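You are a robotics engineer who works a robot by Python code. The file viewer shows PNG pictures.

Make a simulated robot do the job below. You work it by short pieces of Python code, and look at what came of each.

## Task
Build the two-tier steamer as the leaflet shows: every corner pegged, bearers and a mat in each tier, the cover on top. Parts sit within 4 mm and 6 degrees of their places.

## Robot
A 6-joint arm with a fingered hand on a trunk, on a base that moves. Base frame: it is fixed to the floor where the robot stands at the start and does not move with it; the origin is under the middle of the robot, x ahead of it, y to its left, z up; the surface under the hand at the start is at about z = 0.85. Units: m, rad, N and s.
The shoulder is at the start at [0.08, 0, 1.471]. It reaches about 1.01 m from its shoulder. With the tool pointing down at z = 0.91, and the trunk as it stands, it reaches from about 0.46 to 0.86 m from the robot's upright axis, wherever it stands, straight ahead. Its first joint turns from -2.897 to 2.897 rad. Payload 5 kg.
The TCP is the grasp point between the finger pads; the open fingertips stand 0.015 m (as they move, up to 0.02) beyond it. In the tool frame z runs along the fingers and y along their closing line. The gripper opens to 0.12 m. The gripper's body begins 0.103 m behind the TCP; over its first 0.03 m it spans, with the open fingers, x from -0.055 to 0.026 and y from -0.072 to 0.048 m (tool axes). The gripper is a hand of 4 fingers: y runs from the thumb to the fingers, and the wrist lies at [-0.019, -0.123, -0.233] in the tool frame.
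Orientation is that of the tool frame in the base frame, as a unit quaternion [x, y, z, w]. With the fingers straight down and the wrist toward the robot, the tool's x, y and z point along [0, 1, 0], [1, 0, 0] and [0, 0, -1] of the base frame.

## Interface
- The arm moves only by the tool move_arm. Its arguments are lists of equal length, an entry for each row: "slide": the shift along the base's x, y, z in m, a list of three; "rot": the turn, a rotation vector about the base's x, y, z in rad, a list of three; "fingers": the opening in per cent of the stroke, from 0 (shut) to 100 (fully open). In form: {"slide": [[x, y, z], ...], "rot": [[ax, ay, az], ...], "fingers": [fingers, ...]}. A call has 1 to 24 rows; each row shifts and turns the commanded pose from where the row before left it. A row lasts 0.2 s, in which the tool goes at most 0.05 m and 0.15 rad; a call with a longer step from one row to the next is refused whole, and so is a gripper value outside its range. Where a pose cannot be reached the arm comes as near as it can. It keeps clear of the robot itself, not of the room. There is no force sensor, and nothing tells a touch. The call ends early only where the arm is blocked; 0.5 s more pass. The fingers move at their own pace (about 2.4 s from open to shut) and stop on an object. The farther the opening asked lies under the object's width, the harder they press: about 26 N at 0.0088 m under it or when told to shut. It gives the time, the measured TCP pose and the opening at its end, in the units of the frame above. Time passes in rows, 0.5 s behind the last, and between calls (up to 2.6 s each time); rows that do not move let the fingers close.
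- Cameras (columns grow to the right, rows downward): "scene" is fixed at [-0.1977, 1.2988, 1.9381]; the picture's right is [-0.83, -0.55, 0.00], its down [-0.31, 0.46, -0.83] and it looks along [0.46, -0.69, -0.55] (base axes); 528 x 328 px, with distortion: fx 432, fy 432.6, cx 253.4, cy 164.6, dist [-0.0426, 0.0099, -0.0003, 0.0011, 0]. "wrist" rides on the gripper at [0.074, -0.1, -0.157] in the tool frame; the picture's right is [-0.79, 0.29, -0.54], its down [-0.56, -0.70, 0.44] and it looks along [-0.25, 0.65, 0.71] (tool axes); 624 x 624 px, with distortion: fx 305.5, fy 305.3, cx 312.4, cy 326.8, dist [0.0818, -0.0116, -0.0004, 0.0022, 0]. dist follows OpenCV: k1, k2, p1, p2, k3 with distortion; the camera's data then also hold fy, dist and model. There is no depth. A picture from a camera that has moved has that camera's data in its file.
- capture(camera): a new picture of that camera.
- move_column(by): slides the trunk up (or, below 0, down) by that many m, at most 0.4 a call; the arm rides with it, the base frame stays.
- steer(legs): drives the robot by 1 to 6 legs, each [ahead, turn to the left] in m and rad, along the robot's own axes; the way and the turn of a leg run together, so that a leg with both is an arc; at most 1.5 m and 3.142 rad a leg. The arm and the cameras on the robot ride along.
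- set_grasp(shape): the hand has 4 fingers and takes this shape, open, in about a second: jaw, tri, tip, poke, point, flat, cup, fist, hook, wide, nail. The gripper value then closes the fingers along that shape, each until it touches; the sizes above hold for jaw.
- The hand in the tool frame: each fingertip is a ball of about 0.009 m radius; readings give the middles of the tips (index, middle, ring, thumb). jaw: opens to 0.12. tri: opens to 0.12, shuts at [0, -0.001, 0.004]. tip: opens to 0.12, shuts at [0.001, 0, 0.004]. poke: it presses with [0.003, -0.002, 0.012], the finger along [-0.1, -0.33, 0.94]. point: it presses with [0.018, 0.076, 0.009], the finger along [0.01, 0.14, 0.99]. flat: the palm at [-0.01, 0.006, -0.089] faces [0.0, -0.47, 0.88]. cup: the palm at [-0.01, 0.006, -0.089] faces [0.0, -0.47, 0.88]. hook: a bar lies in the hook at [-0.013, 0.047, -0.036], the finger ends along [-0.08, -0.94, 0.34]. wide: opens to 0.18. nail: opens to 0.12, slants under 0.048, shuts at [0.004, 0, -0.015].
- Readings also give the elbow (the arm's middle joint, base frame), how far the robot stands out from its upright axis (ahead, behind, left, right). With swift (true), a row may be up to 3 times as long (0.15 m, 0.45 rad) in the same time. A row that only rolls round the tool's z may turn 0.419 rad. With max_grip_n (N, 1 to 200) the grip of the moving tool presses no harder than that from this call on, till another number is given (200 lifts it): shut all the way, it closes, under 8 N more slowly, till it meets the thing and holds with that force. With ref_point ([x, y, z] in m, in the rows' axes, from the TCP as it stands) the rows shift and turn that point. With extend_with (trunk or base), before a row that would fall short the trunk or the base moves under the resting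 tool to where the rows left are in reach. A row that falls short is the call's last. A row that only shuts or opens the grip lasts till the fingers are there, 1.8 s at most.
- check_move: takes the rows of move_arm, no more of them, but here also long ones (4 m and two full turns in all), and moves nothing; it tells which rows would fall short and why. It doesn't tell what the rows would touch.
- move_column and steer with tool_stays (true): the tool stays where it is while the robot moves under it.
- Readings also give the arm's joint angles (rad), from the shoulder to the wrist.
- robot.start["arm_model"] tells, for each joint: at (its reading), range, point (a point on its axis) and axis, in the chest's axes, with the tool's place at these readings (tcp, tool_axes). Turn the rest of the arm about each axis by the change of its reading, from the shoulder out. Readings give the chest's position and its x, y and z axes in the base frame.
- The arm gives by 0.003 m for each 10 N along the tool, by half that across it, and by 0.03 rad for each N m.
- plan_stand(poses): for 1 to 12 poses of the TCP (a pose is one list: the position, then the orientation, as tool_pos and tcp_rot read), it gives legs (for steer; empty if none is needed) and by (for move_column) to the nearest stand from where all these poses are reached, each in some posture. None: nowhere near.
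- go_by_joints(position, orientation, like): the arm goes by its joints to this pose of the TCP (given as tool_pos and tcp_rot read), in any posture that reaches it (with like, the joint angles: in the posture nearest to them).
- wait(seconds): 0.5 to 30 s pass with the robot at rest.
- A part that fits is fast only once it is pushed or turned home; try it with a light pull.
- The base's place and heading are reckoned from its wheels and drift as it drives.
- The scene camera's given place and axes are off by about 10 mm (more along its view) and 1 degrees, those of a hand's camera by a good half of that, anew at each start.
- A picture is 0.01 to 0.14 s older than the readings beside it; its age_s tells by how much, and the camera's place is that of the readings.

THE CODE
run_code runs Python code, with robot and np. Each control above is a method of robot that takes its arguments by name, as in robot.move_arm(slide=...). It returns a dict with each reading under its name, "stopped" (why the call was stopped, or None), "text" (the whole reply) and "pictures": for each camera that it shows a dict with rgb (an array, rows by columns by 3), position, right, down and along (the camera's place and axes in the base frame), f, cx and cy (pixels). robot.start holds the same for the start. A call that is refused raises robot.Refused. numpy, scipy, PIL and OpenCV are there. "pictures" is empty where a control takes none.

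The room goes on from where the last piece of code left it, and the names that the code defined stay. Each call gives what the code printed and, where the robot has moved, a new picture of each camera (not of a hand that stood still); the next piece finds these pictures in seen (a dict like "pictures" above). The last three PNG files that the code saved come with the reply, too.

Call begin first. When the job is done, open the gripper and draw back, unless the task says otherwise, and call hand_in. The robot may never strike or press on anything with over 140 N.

Request:
begin()

```text
The code runs in /workdir/runs/start0.
clock: 0.0
tool_pos: [0.667, -0.2567, 1.1939]
tcp_rot: [0.707, 0.707, 0.0, 0.001]
grip_width: 0.1198
shape: jaw
fingertips: [[0.0086, 0.0678, 0.003], [-0.0139, 0.0688, 0.0054], [-0.0357, 0.0688, -0.0002], [-0.0002, -0.0688, 0.002]]
joint angles: [0.534, 0.714, 0.0, 1.747, 0.326, -1.869, -0.342]
elbow: [0.3319, -0.1519, 1.1857]
trunk travel left (down, up): [-0.75, 0.09]
robot x, y, heading: [0.001, -0.0023, 0.003]
stands out: [0.76, 0.296, 0.338, 0.338]
chest position: [-0.0005, -0.0006, 1.4725]
chest axes: [[1.0, 0.0, -0.0001], [0.0, 1.0, 0.0001], [0.0001, -0.0001, 1.0]]
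at 0 s; pictures: scene, wrist
```

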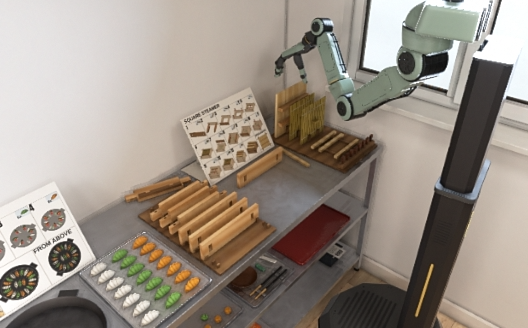

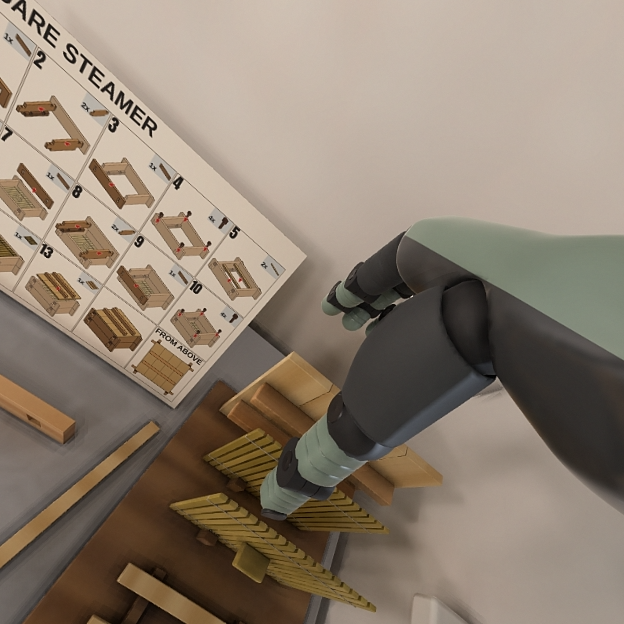

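```python
import cv2, json
from PIL import Image
s=robot.start
for k,v in s.items():
    if k not in('pictures',): print(k, v)
for c,p in s['pictures'].items():
    print(c,{k:(v if k!='rgb' else v.shape) for k,v in p.items()})
im=s['pictures']['scene']['rgb']
Image.fromarray(cv2.resize(im[50:300,100:400],None,fx=4,fy=4,interpolation=cv2.INTER_CUBIC)).save('a.png')
```

```text
stopped None
text clock: 0.0
tool_pos: [0.667, -0.2567, 1.1939]
tcp_rot: [0.707, 0.707, 0.0, 0.001]
grip_width: 0.1198
shape: jaw
fingertips: [[0.0086, 0.0678, 0.003], [-0.0139, 0.0688, 0.0054], [-0.0357, 0.0688, -0.0002], [-0.0002, -0.0688, 0.002]]
joint angles: [0.534, 0.714, 0.0, 1.747, 0.326, -1.869, -0.342]
elbow: [0.3319, -0.1519, 1.1857]
trunk travel left (down, up): [-0.75, 0.09]
robot x, y, heading: [0.001, -0.0023, 0.003]
stands out: [0.76, 0.296, 0.338, 0.338]
chest position: [-0.0005, -0.0006, 1.4725]
chest axes: [[1.0, 0.0, -0.0001], [0.0, 1.0, 0.0001], [0.0001, -0.0001, 1.0]]
clock 0.0
tool_pos [0.667, -0.2567, 1.1939]
tcp_rot [0.707, 0.707, 0.0, 0.001]
grip_width 0.1198
shape jaw
fingertips [[0.0086, 0.0678, 0.003], [-0.0139, 0.0688, 0.0054], [-0.0357, 0.0688, -0.0002], [-0.0002, -0.0688, 0.002]]
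joint angles [0.534, 0.714, 0.0, 1.747, 0.326, -1.869, -0.342]
elbow [0.3319, -0.1519, 1.1857]
trunk travel left (down, up) [-0.75, 0.09]
robot x, y, heading [0.001, -0.0023, 0.003]
stands out [0.76, 0.296, 0.338, 0.338]
chest position [-0.0005, -0.0006, 1.4725]
chest axes [[1.0, 0.0, -0.0001], [0.0, 1.0, 0.0001], [0.0001, -0.0001, 1.0]]
arm_model {'at': [0.53407, 0.71314, 0.0, 1.74655, 0.3262, -1.86872, -0.34226], 'range': [[-2.86234, 2.86234], [-1.15192, 2.16421], [0.0, 0.0], [0.03491, 2.56563], [-2.86234, 2.86234], [-2.00713, 2.00713], [-3.00197, 3.00197]], 'point': [[0.0798, 0.0002, 0.1051], [0.0798, 0.0001, 0.0001], [0.1486, -0.0405, -0.0923], [0.3343, -0.1504, -0.2824], [0.4192, -0.2006, -0.2224], [0.5445, -0.2747, -0.0429], [0.5867, -0.2747, -0.0988]], 'axis': [[0.0001, -0.0001, -1.0], [-0.5091, -0.8607, 0.0], [0.0, 0.0, 0.0], [-0.5091, -0.8607, 0.0], [0.5424, -0.3208, 0.7765], [-0.2681, -0.942, -0.2019], [0.6019, -0.0002, -0.7986]], 'slides': [False, False, False, False, False, False, False], 'tcp': [0.6675, -0.2553, -0.2759], 'tool_axes': [[0.0, 1.0, -0.0002], [1.0, 0.0, 0.0001], [0.0001, -0.0002, -1.0]]}
scene {'position': array([-0.1977,  1.2988,  1.9381]), 'right': array([-0.8324, -0.5541,  0.    ]), 'down': array([-0.3052,  0.4585, -0.8347]), 'along': array([ 0.4625, -0.6948, -0.5508]), 'f': 432.0, 'cx': 253.4, 'cy': 164.6, 'fy': 432.6, 'dist': array([-0.0426,  0.0099, -0.0003,  0.0011,  0.    ]), 'model': 'radial', 'age_s': 0.021, 'rgb': (328, 528, 3)}
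wrist {'position': array([ 0.5667, -0.1818,  1.3516]), 'right': array([ 0.2881, -0.7899,  0.5413]), 'down': array([-0.7015, -0.5589, -0.4422]), 'along': array([ 0.6519, -0.2522, -0.7151]), 'f': 305.5, 'cx': 312.4, 'cy': 326.8, 'fy': 305.3, 'dist': array([ 0.0818, -0.0116, -0.0004,  0.0022,  0.    ]), 'model': 'radial', 'age_s': 0.023, 'rgb': (624, 624, 3)}
at 0 s; pictures: a.png
```

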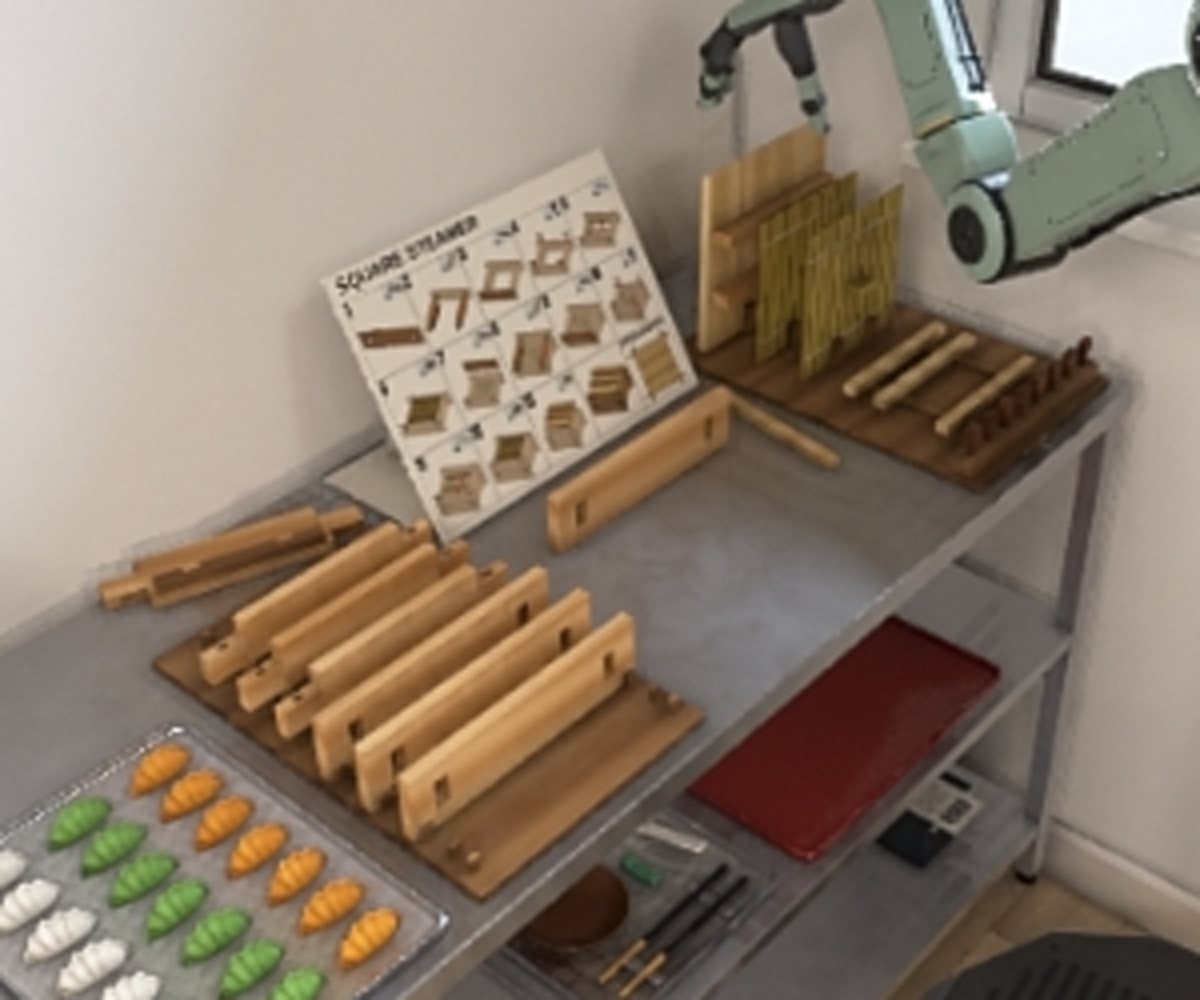

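```python
lib = r'''
import numpy as np, cv2, pickle
from PIL import Image
from scipy.spatial.transform import Rotation as Rot
np.set_printoptions(precision=4,suppress=True,linewidth=160)
def K_of(p): return np.array([[p['f'],0,p['cx']],[0,p.get('fy',p['f']),p['cy']],[0,0,1.]])
def Rc_of(p):
    R=np.array([p['right'],p['down'],p['along']],float)
    u,s,vt=np.linalg.svd(R); return u@vt
def proj(p,X):
    X=np.asarray(X,float); sh=X.shape[:-1]
    Xc=(X.reshape(-1,3)-p['position'])@Rc_of(p).T
    z=np.maximum(Xc[:,2],1e-4); x=Xc[:,0]/z; y=Xc[:,1]/z
    k1,k2,p1,p2,k3=p['dist']; r2=np.minimum(x*x+y*y,3.5)
    f=1+k1*r2+k2*r2*r2+k3*r2**3
    xd=x*f+2*p1*x*y+p2*(r2+2*x*x); yd=y*f+p1*(r2+2*y*y)+2*p2*x*y
    return np.stack([p['f']*xd+p['cx'],p['fy']*yd+p['cy']],-1).reshape(sh+(2,))
def ray(p,uv):
    uv=np.asarray(uv,float).reshape(-1,1,2)
    n=cv2.undistortPointsIter(uv,K_of(p),np.array(p['dist']),None,None,(3,40,1e-9)).reshape(-1,2)
    d=np.c_[n,np.ones(len(n))]@Rc_of(p)
    return d/np.linalg.norm(d,axis=1,keepdims=True)
def onplane(p,uv,P0,n):
    d=ray(p,uv); n=np.array(n,float); t=((np.array(P0)-p['position'])@n)/(d@n)
    X=p['position']+d*t[:,None]
    return X[0] if np.ndim(uv)==1 else X
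def onz(p,uv,z): return onplane(p,uv,[0,0,z],[0,0,1])
def tri(obs):
    A=np.zeros((3,3));b=np.zeros(3)
    for p,uv in obs:
        d=ray(p,uv)[0];M=np.eye(3)-np.outer(d,d);A+=M;b+=M@p['position']
    X=np.linalg.solve(A,b)
    return X,[float(np.round(np.linalg.norm(proj(p,X)-uv),2)) for p,uv in obs]
def warp(p,O,U,V,w,h):
    j,i=np.meshgrid(np.arange(w),np.arange(h))
    X=np.array(O)+j[...,None]*np.array(U)+i[...,None]*np.array(V)
    uv=proj(p,X).astype(np.float32)
    return cv2.remap(p['rgb'],uv[...,0],uv[...,1],cv2.INTER_CUBIC)
def top(p,z,x0,x1,y0,y1,res=0.001,grid=0.05,lab=True):
    # up = +x, left = +y
    w=int(round((y1-y0)/res));h=int(round((x1-x0)/res))
    im=warp(p,[x1,y1,z],[0,-res,0],[-res,0,0],w,h).copy()
    if grid:
        ov=im.copy()
        for x in np.arange(np.ceil(x0/grid-1e-6),np.floor(x1/grid+1e-6)+1)*grid:
            r=int(round((x1-x)/res));cv2.line(ov,(0,r),(w,r),(0,255,255),1)
            cv2.putText(im,'%.3f'%x,(2,r-2),0,0.4,(255,255,255),1);cv2.putText(ov,'%.3f'%x,(2,r-2),0,0.4,(255,255,255),1)
        for y in np.arange(np.ceil(y0/grid-1e-6),np.floor(y1/grid+1e-6)+1)*grid:
            c=int(round((y1-y)/res));cv2.line(ov,(c,0),(c,h),(0,255,255),1)
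            cv2.putText(im,'%.3f'%y,(c+2,12),0,0.4,(255,255,255),1);cv2.putText(ov,'%.3f'%y,(c+2,12),0,0.4,(255,255,255),1)
        im=cv2.addWeighted(im,0.7,ov,0.3,0)
    return im
def save(im,n='a.png'): Image.fromarray(np.ascontiguousarray(im)).save(n)
def crop(p,u0,v0,u1,v1,s=4,step=20,img=None):
    src=p['rgb'] if img is None else img
    M=np.array([[1/s,0,u0],[0,1/s,v0]],float)
    im=cv2.warpAffine(src,M,(int((u1-u0)*s),int((v1-v0)*s)),flags=cv2.INTER_CUBIC|cv2.WARP_INVERSE_MAP)
    if step:
        for u in range(int(np.ceil(u0/step))*step,u1,step):
            c=int((u-u0)*s);cv2.line(im,(c,0),(c,8),(0,255,255),1);cv2.putText(im,str(u),(c+2,18),0,0.4,(0,255,255),1)
        for v in range(int(np.ceil(v0/step))*step,v1,step):
            c=int((v-v0)*s);cv2.line(im,(0,c),(8,c),(0,255,255),1);cv2.putText(im,str(v),(10,c+4),0,0.4,(0,255,255),1)
    return im
def Rz(a): return Rot.from_rotvec([0,0,np.radians(a)]).as_matrix()
def Ry(a): return Rot.from_rotvec([0,np.radians(a),0]).as_matrix()
def Rx(a): return Rot.from_rotvec([np.radians(a),0,0]).as_matrix()
R0=np.array([[0,1,0],[1,0,0],[0,0,-1.]])
def quat(R): return Rot.from_matrix(R).as_quat().tolist()
def mat(q): return Rot.from_quat(q).as_matrix()
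'''
open('lib.py','w').write(lib); exec(lib)
P0=robot.start['pictures']
save(top(P0['scene'],0.85,0.3,1.1,-0.6,0.7,res=0.001,grid=0.1),'a.png')
save(top(P0['wrist'],0.85,0.4,1.0,-0.55,0.3,res=0.001,grid=0.1),'b.png')
print([m for m in dir(robot) if not m.startswith('_')])
```

```text
['Refused', 'start']
at 0 s; pictures: a.png, b.png
```

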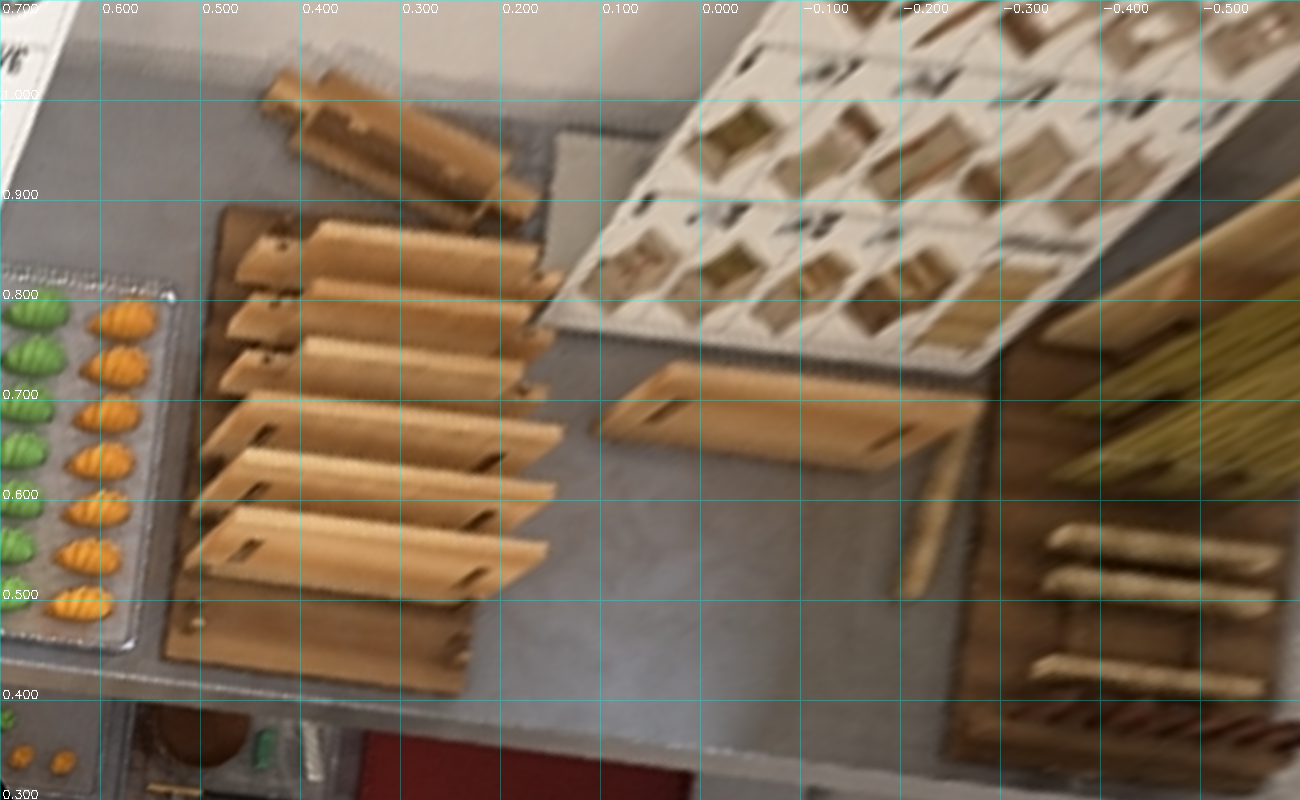

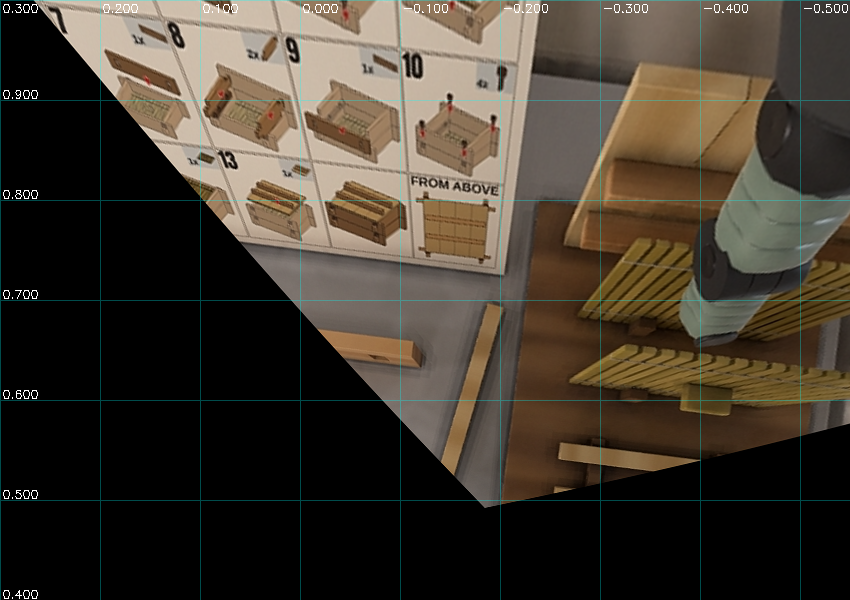

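```python
lib2 = r'''
ST={'r':robot.start,'fing':100.0}
PICS=[]
def upd(r):
    ST['r']=r; return r
def cur():
    r=ST['r']; return np.array(r['tool_pos'],float), mat(r['tcp_rot'])
def rows_to(p0,Ra,p1,Rb,step=0.04,rstep=0.12,nmin=1):
    d=np.array(p1,float)-p0; rv=Rot.from_matrix(Rb@Ra.T).as_rotvec()
    n=max(nmin,int(np.ceil(np.linalg.norm(d)/step-1e-9)),int(np.ceil(np.linalg.norm(rv)/rstep-1e-9)))
    return [(d/n).tolist()]*n,[(rv/n).tolist()]*n
def run_rows(sl,ro,f=None,**kw):
    if f is None: f=ST['fing']
    fs=[float(f)]*len(sl) if np.ndim(f)==0 else [float(x) for x in f]
    for i in range(0,len(sl),24):
        r=upd(robot.move_arm(slide=sl[i:i+24],rot=ro[i:i+24],fingers=fs[i:i+24],**kw))
        ST['fing']=fs[i:i+24][-1]
        if r['stopped']: print('STOPPED:',r['stopped']); break
    return r
def goto(p1=None,R1=None,f=None,step=0.04,rstep=0.12,**kw):
    p0,Ra=cur()
    if p1 is None:p1=p0
    if R1 is None:R1=Ra
    sl,ro=rows_to(p0,Ra,p1,R1,step,rstep)
    r=run_rows(sl,ro,f,**kw)
    return r
def chk(p1,R1,p0=None):
    pa,Ra=cur()
    sl,ro=rows_to(pa,Ra,p1,R1,0.1,0.3)
    return robot.check_move(slide=sl,rot=ro,fingers=[ST['fing']]*len(sl))['text']
def rep():
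    r=ST['r'];p,R=cur()
    print('t',r.get('clock'),'pos',p,'rv',np.degrees(Rot.from_matrix(R@R0.T).as_rotvec()).round(2),'w',r['grip_width'],'q',r['joint angles'],'stop',r['stopped'])
def snap(cam='wrist'):
    r=robot.capture(camera=cam); p=r['pictures'][cam]
    p=dict(p); p['tp'],p['tR']=cur(); p['cam']=cam; p['id']=len(PICS);p['base']=ST['r']['robot x, y, heading']
    PICS.append(p); return p
'''
open('lib2.py','w').write(lib2); exec(lib2)
w0=snap(); s0=snap('scene')
r=robot.capture(camera='wrist'); print(r['text'], list(r.keys()))
print(chk([0.66,-0.05,1.19],R0))
r=goto([0.66,-0.05,1.19],R0); print(r['text']); 
w1=snap(); save(crop(w1,0,0,400,500,s=2.5),'a.png')
```

```text
taken ['stopped', 'text', 'taken', 'pictures']
every row is in reach
fingertips at the last pose, as now bent (base frame): [[0.729, -0.041, 1.187], [0.73, -0.063, 1.186], [0.73, -0.085, 1.191], [0.592, -0.049, 1.189]]
clock: 1.9
tool_pos: [0.6598, -0.0489, 1.1914]
tcp_rot: [0.707, 0.707, 0.0, 0.001]
grip_width: 0.12
shape: jaw
fingertips: [[0.0086, 0.0678, 0.003], [-0.0139, 0.0688, 0.0054], [-0.0357, 0.0688, -0.0002], [-0.0002, -0.0688, 0.002]]
joint angles: [0.145, 0.579, 0.0, 2.028, 0.093, -1.963, -0.08]
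elbow: [0.331, -0.0351, 1.1486]
joints allow a turn about the tool's z of: [0.524, -0.524]
trunk travel left (down, up): [-0.75, 0.09]
robot x, y, heading: [0.001, -0.0023, 0.003]
stands out: [0.752, 0.296, 0.338, 0.338]
chest position: [0.0005, 0.0001, 1.4701]
chest axes: [[1.0, -0.0001, 0.0], [0.0001, 1.0, 0.0006], [0.0, -0.0006, 1.0]]
at 2 s; pictures: scene, wrist, a.png
```

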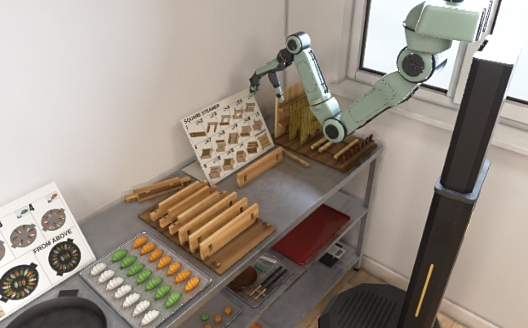

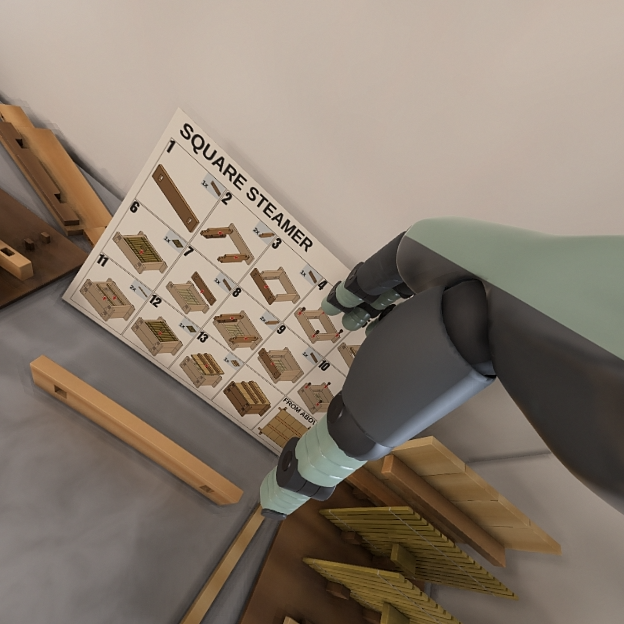

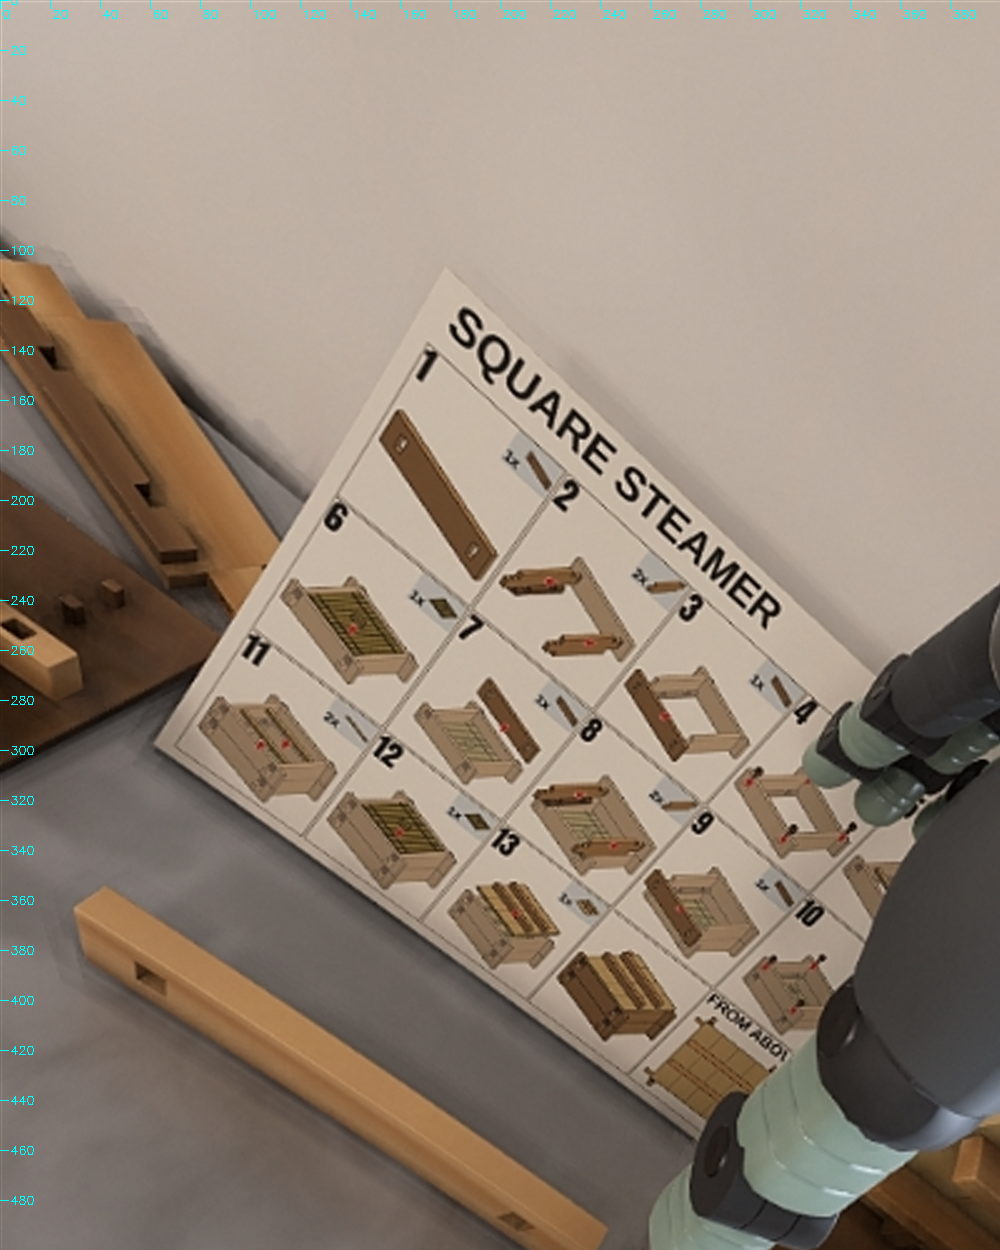

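```python
views=[([0.66,0.12,1.19],0),([0.66,0.30,1.19],0),([0.68,0.30,1.19],35),([0.68,0.12,1.19],35)]
ims=[]
for p,a in views:
    t=chk(p,Rz(a)@R0); print(t.split('\n')[0])
    if t.startswith('every'):
        goto(p,Rz(a)@R0); rep(); w=snap(); ims.append(w['rgb'])
save(np.vstack([np.hstack(ims[:2]),np.hstack(ims[2:4])]) if len(ims)==4 else np.hstack(ims),'a.png')
```

```text
every row is in reach
t 3.9 pos [0.6606 0.1205 1.1894] rv [-0.08 -0.08  0.  ] w 0.12 q [-0.22, 0.585, 0.0, 2.005, -0.141, -1.953, 0.124] stop None
every row is in reach
t 6.0 pos [0.66   0.3019 1.1896] rv [ 0.24  0.41 -0.16] w 0.12 q [-0.55, 0.702, 0.0, 1.754, -0.33, -1.874, 0.36] stop None
every row is in reach
t 7.6 pos [0.6806 0.2994 1.1897] rv [-0.08 -0.08 34.97] w 0.12 q [-0.394, 0.728, 0.0, 1.695, 0.131, -1.787, -0.145] stop None
every row is in reach
t 9.7 pos [0.6777 0.1192 1.1908] rv [ 0.   -0.33 35.33] w 0.12 q [-0.061, 0.654, 0.0, 1.861, 0.346, -1.92, -0.337] stop None
at 10 s; pictures: scene, wrist, a.png
```

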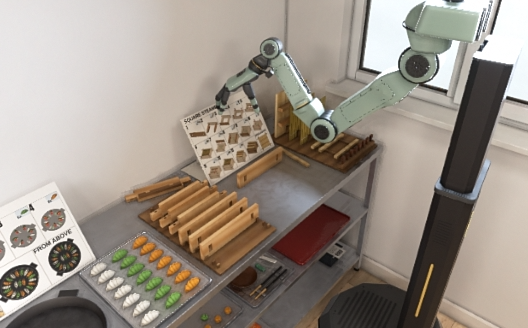

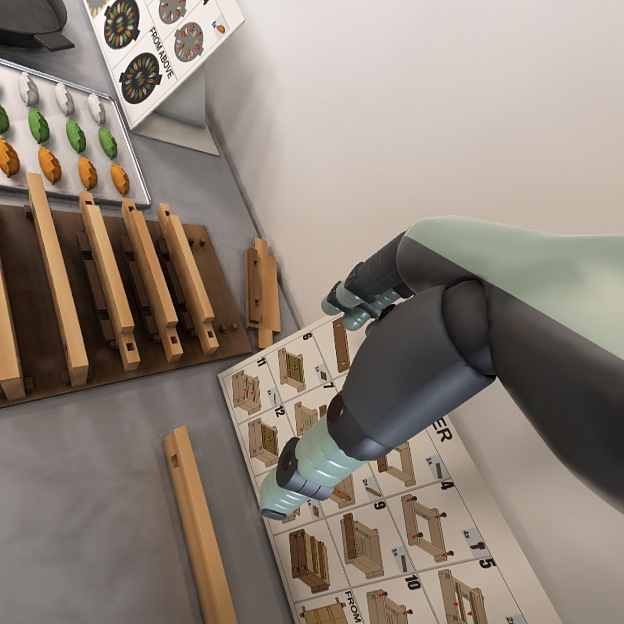

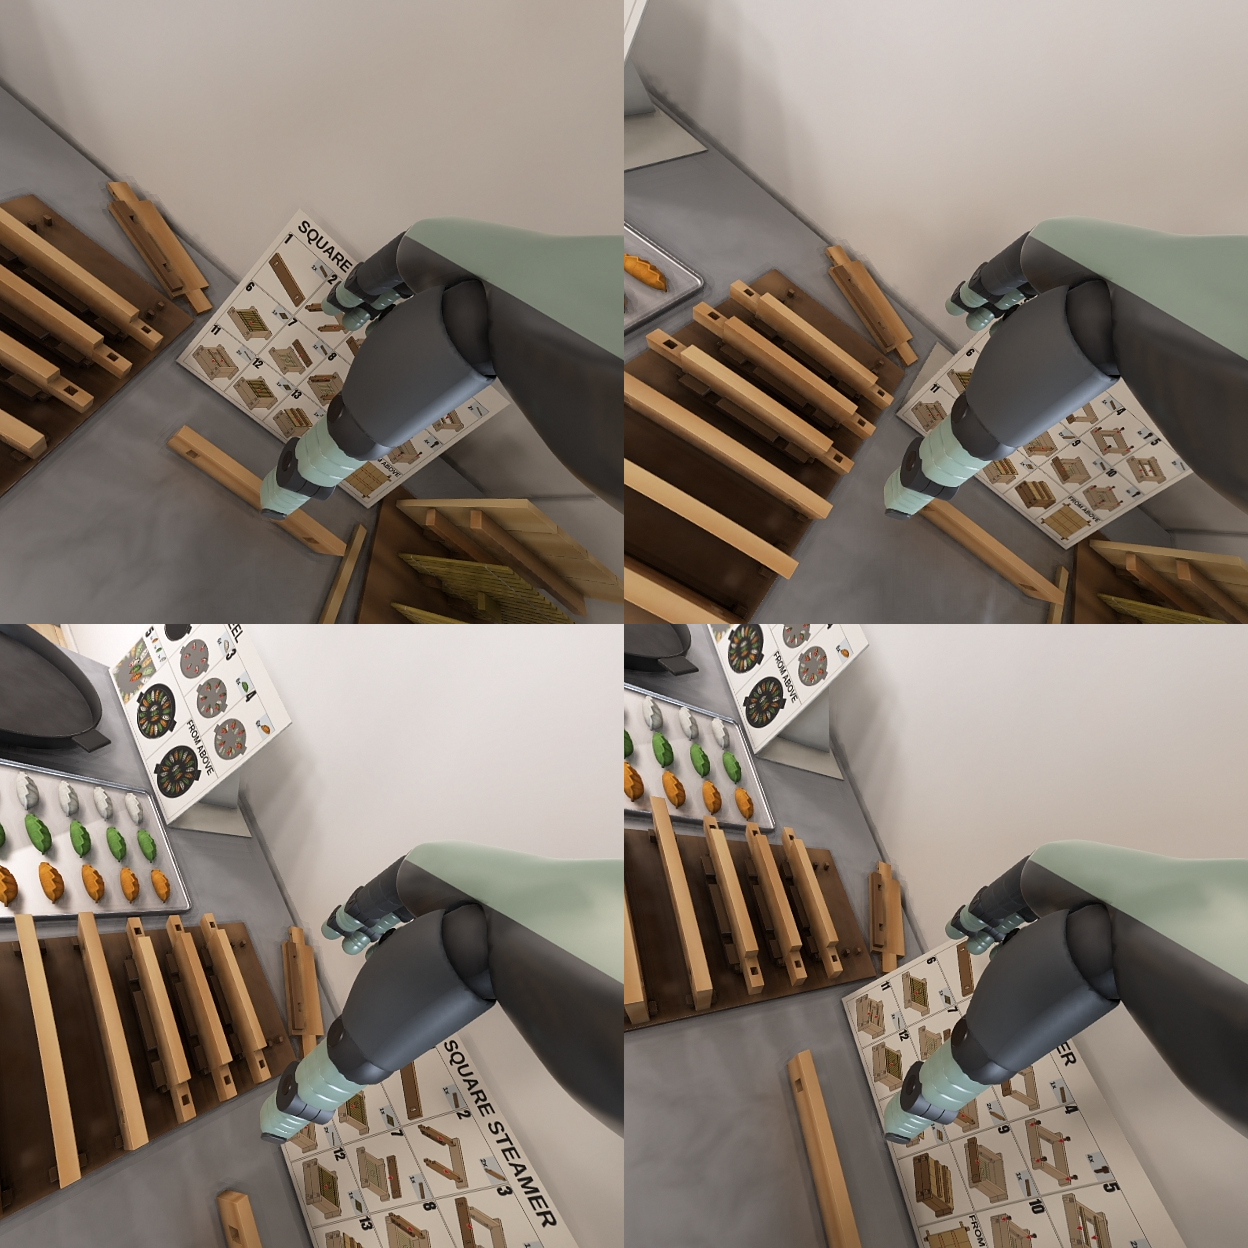

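```python
for p in PICS: print(p['id'],p['cam'],p['tp'])
W=PICS
TL=tri([(W[2],(178.5,107)),(W[3],(300,210))]);BL=tri([(W[2],(62,298)),(W[3],(175,361)),(W[4],(273,413)),(W[6],(219,374))])
BR=tri([(W[0],(174,408)),(W[3],(368,508)),(W[4],(442,548))]);TR=tri([(W[0],(307,256)),(W[4],(575,466))])
print(TL,BL,BR,TR,sep='\n')
bl,br,tl=BL[0],BR[0],TL[0]
U=(br-bl);V=(bl-tl)
print(np.linalg.norm(U),np.linalg.norm(V))
save(warp(W[2],tl,U/1400,V/1000,1400,1000),'a.png')
```

```text
0 wrist [ 0.667  -0.2567  1.1939]
1 scene [ 0.667  -0.2567  1.1939]
2 wrist [ 0.6598 -0.0489  1.1914]
3 wrist [0.6606 0.1205 1.1894]
4 wrist [0.66   0.3019 1.1896]
5 wrist [0.6806 0.2994 1.1897]
6 wrist [0.6777 0.1192 1.1908]
(array([0.9242, 0.1913, 1.1174]), [0.37, 0.31])
(array([0.7783, 0.213 , 0.8592]), [2.54, 1.44, 2.49, 2.15])
(array([ 0.7264, -0.2033,  0.8581]), [2.13, 0.57, 2.27])
(array([ 0.8747, -0.2239,  1.103 ]), [7.29, 5.8])
0.41951577292248504 0.29732667493244397
at 10 s; pictures: a.png
```

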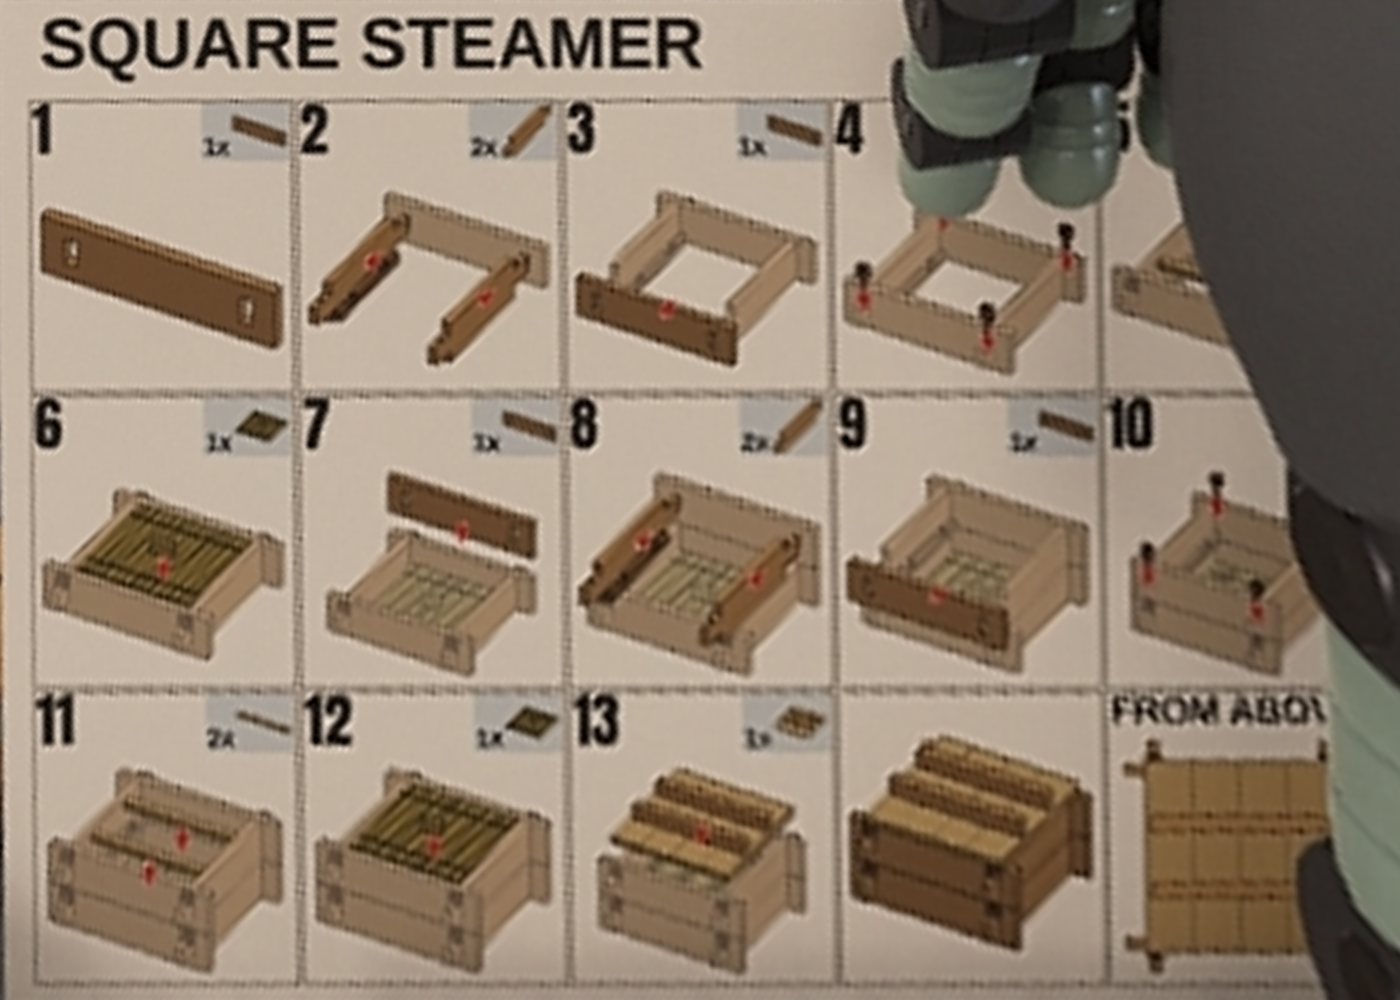

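```python
ims=[]
goto([0.68,0.05,1.13],Rz(-20)@R0)
for p,a in [([0.70,0.02,1.04],-55),([0.69,-0.12,1.04],-55)]:
    t=chk(p,Rz(a)@R0); print(t.split('\n')[0])
    if t.startswith('every'):
        goto(p,Rz(a)@R0); rep(); w=snap(); ims.append(w)
for w,n in zip(ims,'ab'): save(warp(w,tl,U/1400,V/1000,1400,1000),n+'.png')
```

```text
every row is in reach
t 13.7 pos [0.6986 0.0204 1.0391] rv [  0.25   0.25 -55.34] w 0.12 q [-0.204, 0.508, 0.0, 1.595, -0.599, -1.778, 0.946] stop None
every row is in reach
t 15.0 pos [ 0.6893 -0.1201  1.0403] rv [ -0.34  -0.17 -55.2 ] w 0.1201 q [0.056, 0.461, 0.0, 1.674, -0.501, -1.684, 0.733] stop None
at 15 s; pictures: scene, wrist, a.png, b.png
```

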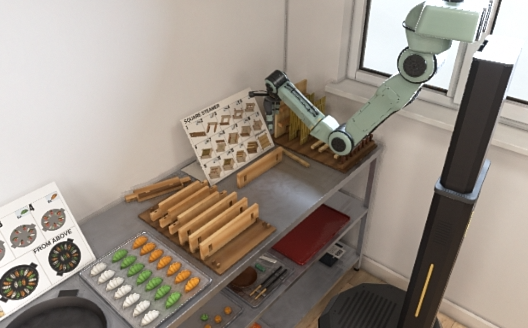

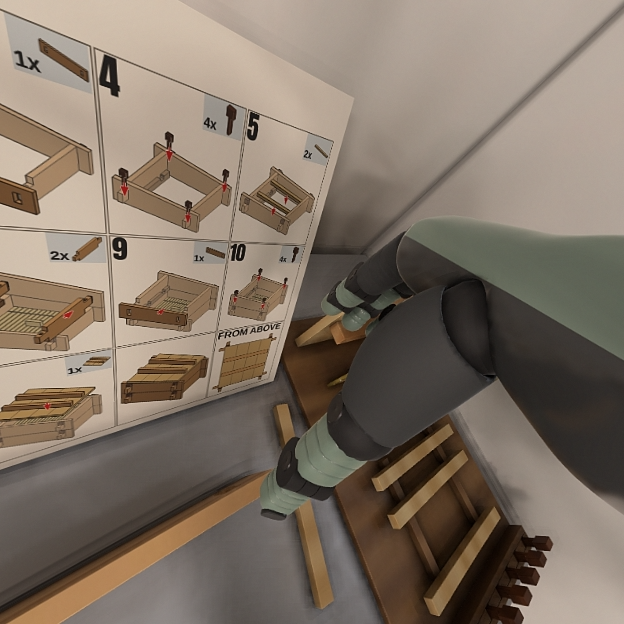

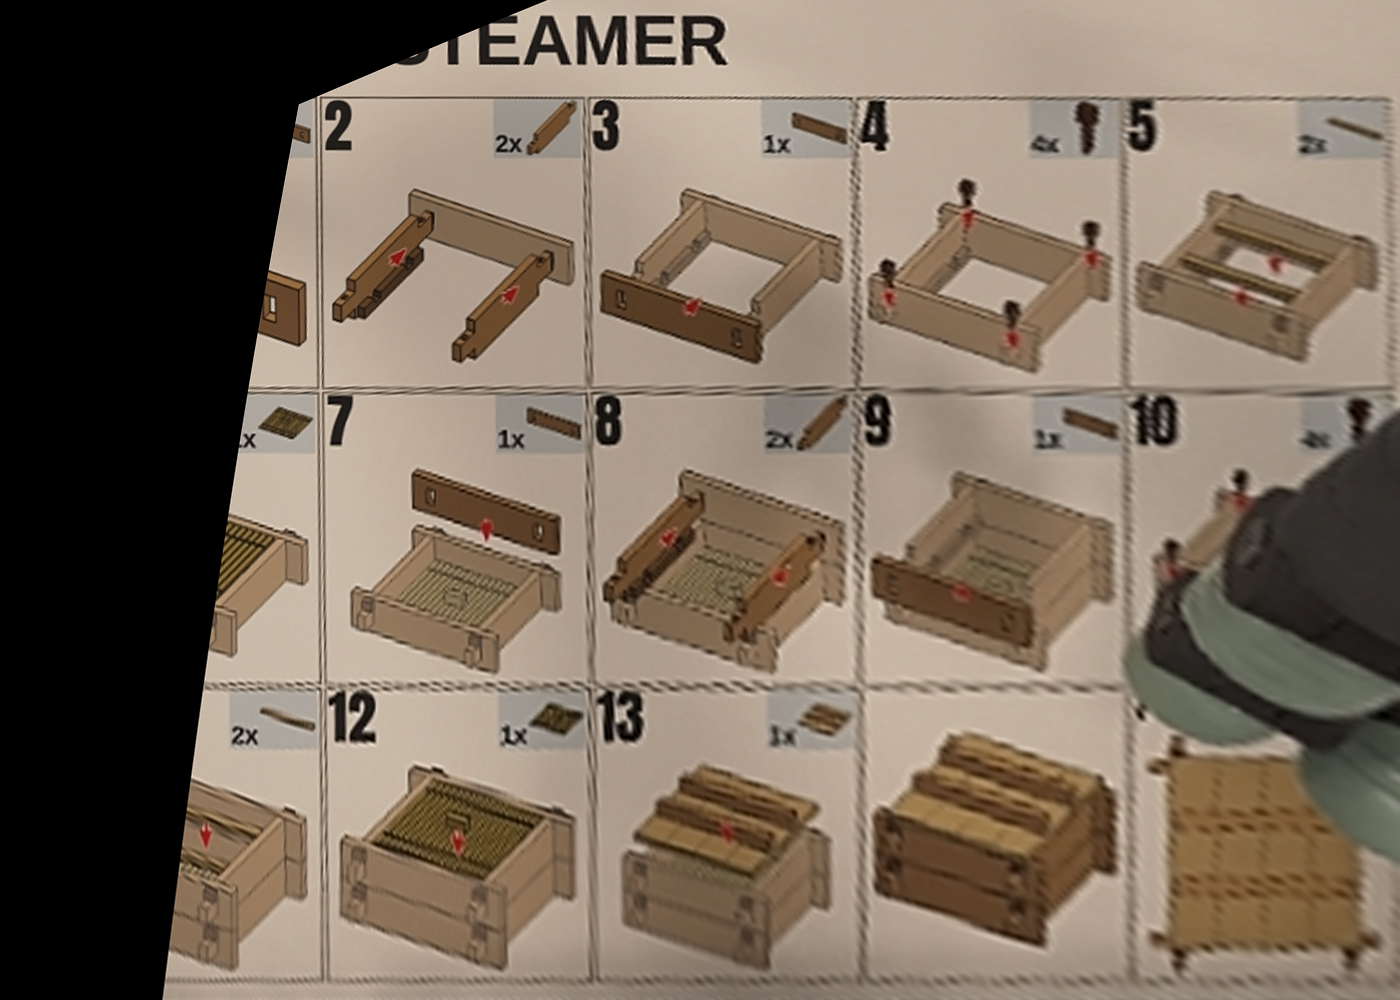

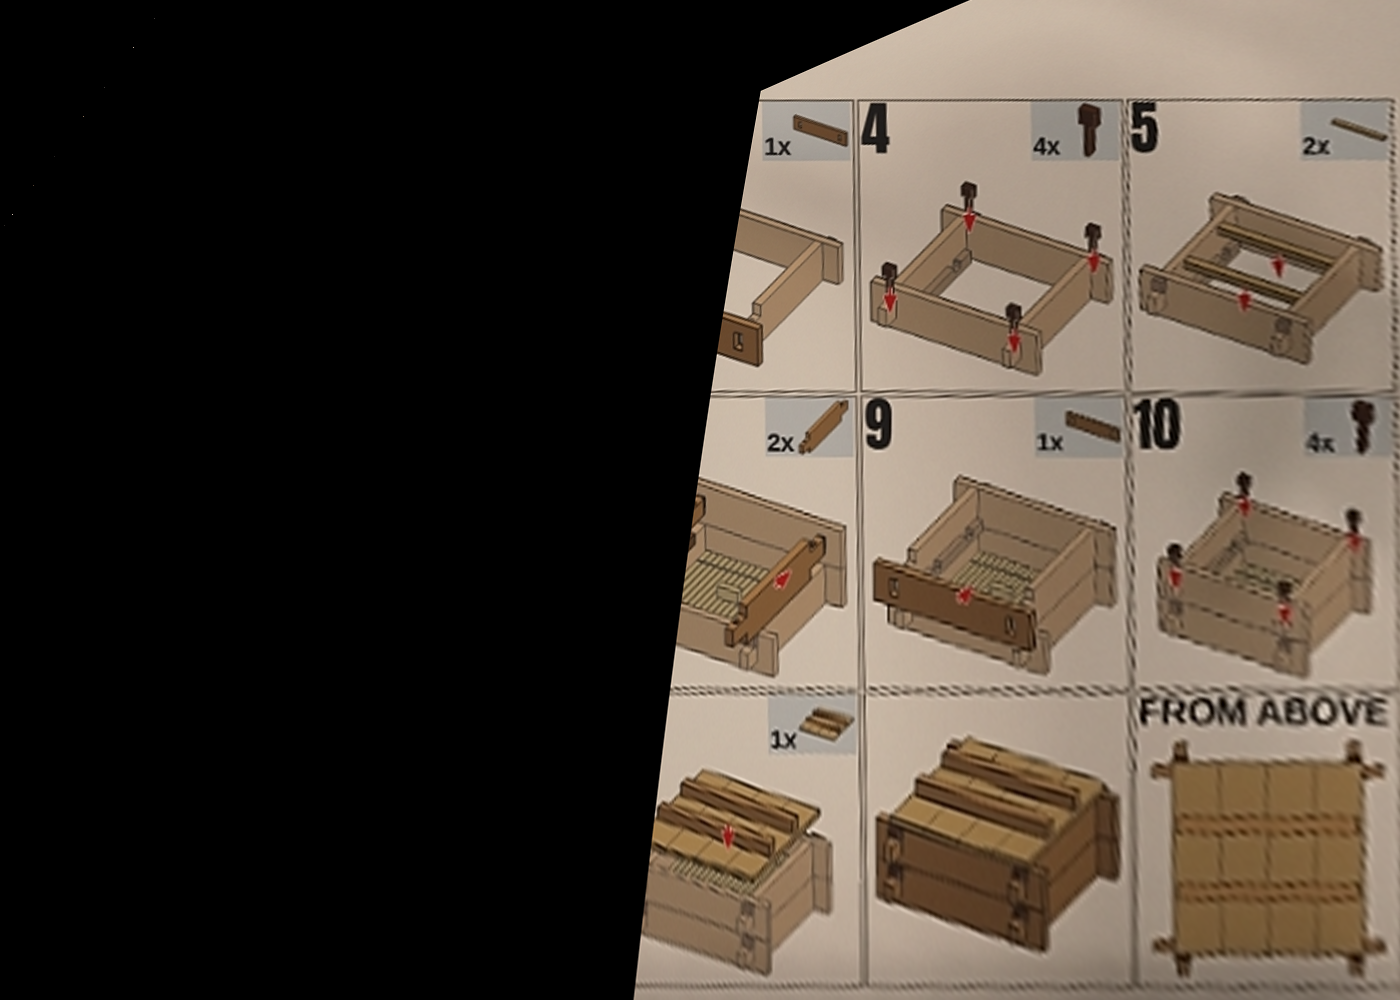

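```python
def snap(cam='wrist'):
    r=robot.capture(camera=cam); p=r['pictures'][cam]
    p=dict(p); p['tp'],p['tR']=cur(); p['cam']=cam; p['id']=len(PICS);p['base']=ST['r']['robot x, y, heading']
    p['q']=ST['r']['joint angles'];p['chest']=ST['r']['chest position'];p['cax']=ST['r']['chest axes'];p['tips']=ST['r']['fingertips'];p['gw']=ST['r']['grip_width']
    PICS.append(p); return p
def tour(views,check=True):
    out=[]
    for p,R in views:
        t=chk(p,R)
        if t.startswith('every'):
            goto(p,R); robot.wait(seconds=0.5); upd(robot.wait(seconds=0.5)); rep(); w=snap(); out.append(w); print(' id',w['id'],'elbow',ST['r']['elbow'])
        else: print('skip',p,t)
    return out
def sheet(ws,n='a.png',cols=2):
    ims=[w['rgb'].copy() for w in ws]
    for im,w in zip(ims,ws): cv2.putText(im,str(w['id']),(560,30),0,0.8,(255,0,0),2)
    while len(ims)%cols: ims.append(np.zeros_like(ims[0]))
    save(np.vstack([np.hstack(ims[i:i+cols]) for i in range(0,len(ims),cols)]),n)
ws=tour([([0.62,-0.12,1.12],Rz(-55)@R0),([0.55,-0.20,1.14],Rz(-80)@R0),([0.50,-0.25,1.12],Rz(-110)@R0),([0.50,-0.38,1.16],Rz(-100)@R0)])
sheet(ws)
```

```text
t 17.3 pos [ 0.6195 -0.1197  1.1199] rv [  0.08   0.08 -54.72] w 0.1201 q [0.07, 0.433, 0.0, 2.011, -0.524, -1.948, 0.565] stop None
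 id 9 elbow [0.285, -0.014, 1.1177]
skip [0.55, -0.2, 1.14] would fall short: row 1, 2 (row 1: joint 5 at its end (1 is at the shoulder); short by 0.01 m and 0.035 rad; no clear posture reaches the last pose from here; it does with the base -0.1 m ahead and 0.0 to the left; it does with the tool turned by [0.052, -0.262, 0.0] rad about the base axes; with extend_with the robot looks for a place from which the rows are in reach)
fingertips at the last pose, as now bent (base frame): [[0.57, -0.265, 1.136], [0.549, -0.27, 1.135], [0.527, -0.274, 1.14], [0.538, -0.131, 1.138]]
skip [0.5, -0.25, 1.12] would fall short: row 1, 2, 3, 4 (row 1: joint 5 at its end (1 is at the shoulder); short by 0.004 m and 0.017 rad; no clear posture reaches the last pose from here; it does with the tool turned by [-0.175, -0.489, 0.0] rad about the base axes; with extend_with the robot looks for a place from which the rows are in reach)
fingertips at the last pose, as now bent (base frame): [[0.485, -0.316, 1.116], [0.464, -0.31, 1.115], [0.443, -0.302, 1.12], [0.524, -0.184, 1.117]]
skip [0.5, -0.38, 1.16] would fall short: row 2, 3 (row 2: joint 5 at its end (1 is at the shoulder); short by 0.096 m and 0.279 rad; the last pose is in reach with the trunk moved by 0.05 m; with extend_with the robot looks for a place from which the rows are in reach)
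fingertips at the last pose, as now bent (base frame): [[0.497, -0.448, 1.156], [0.475, -0.445, 1.155], [0.453, -0.441, 1.16], [0.513, -0.311, 1.158]]
at 17 s; pictures: scene, wrist, a.png
```

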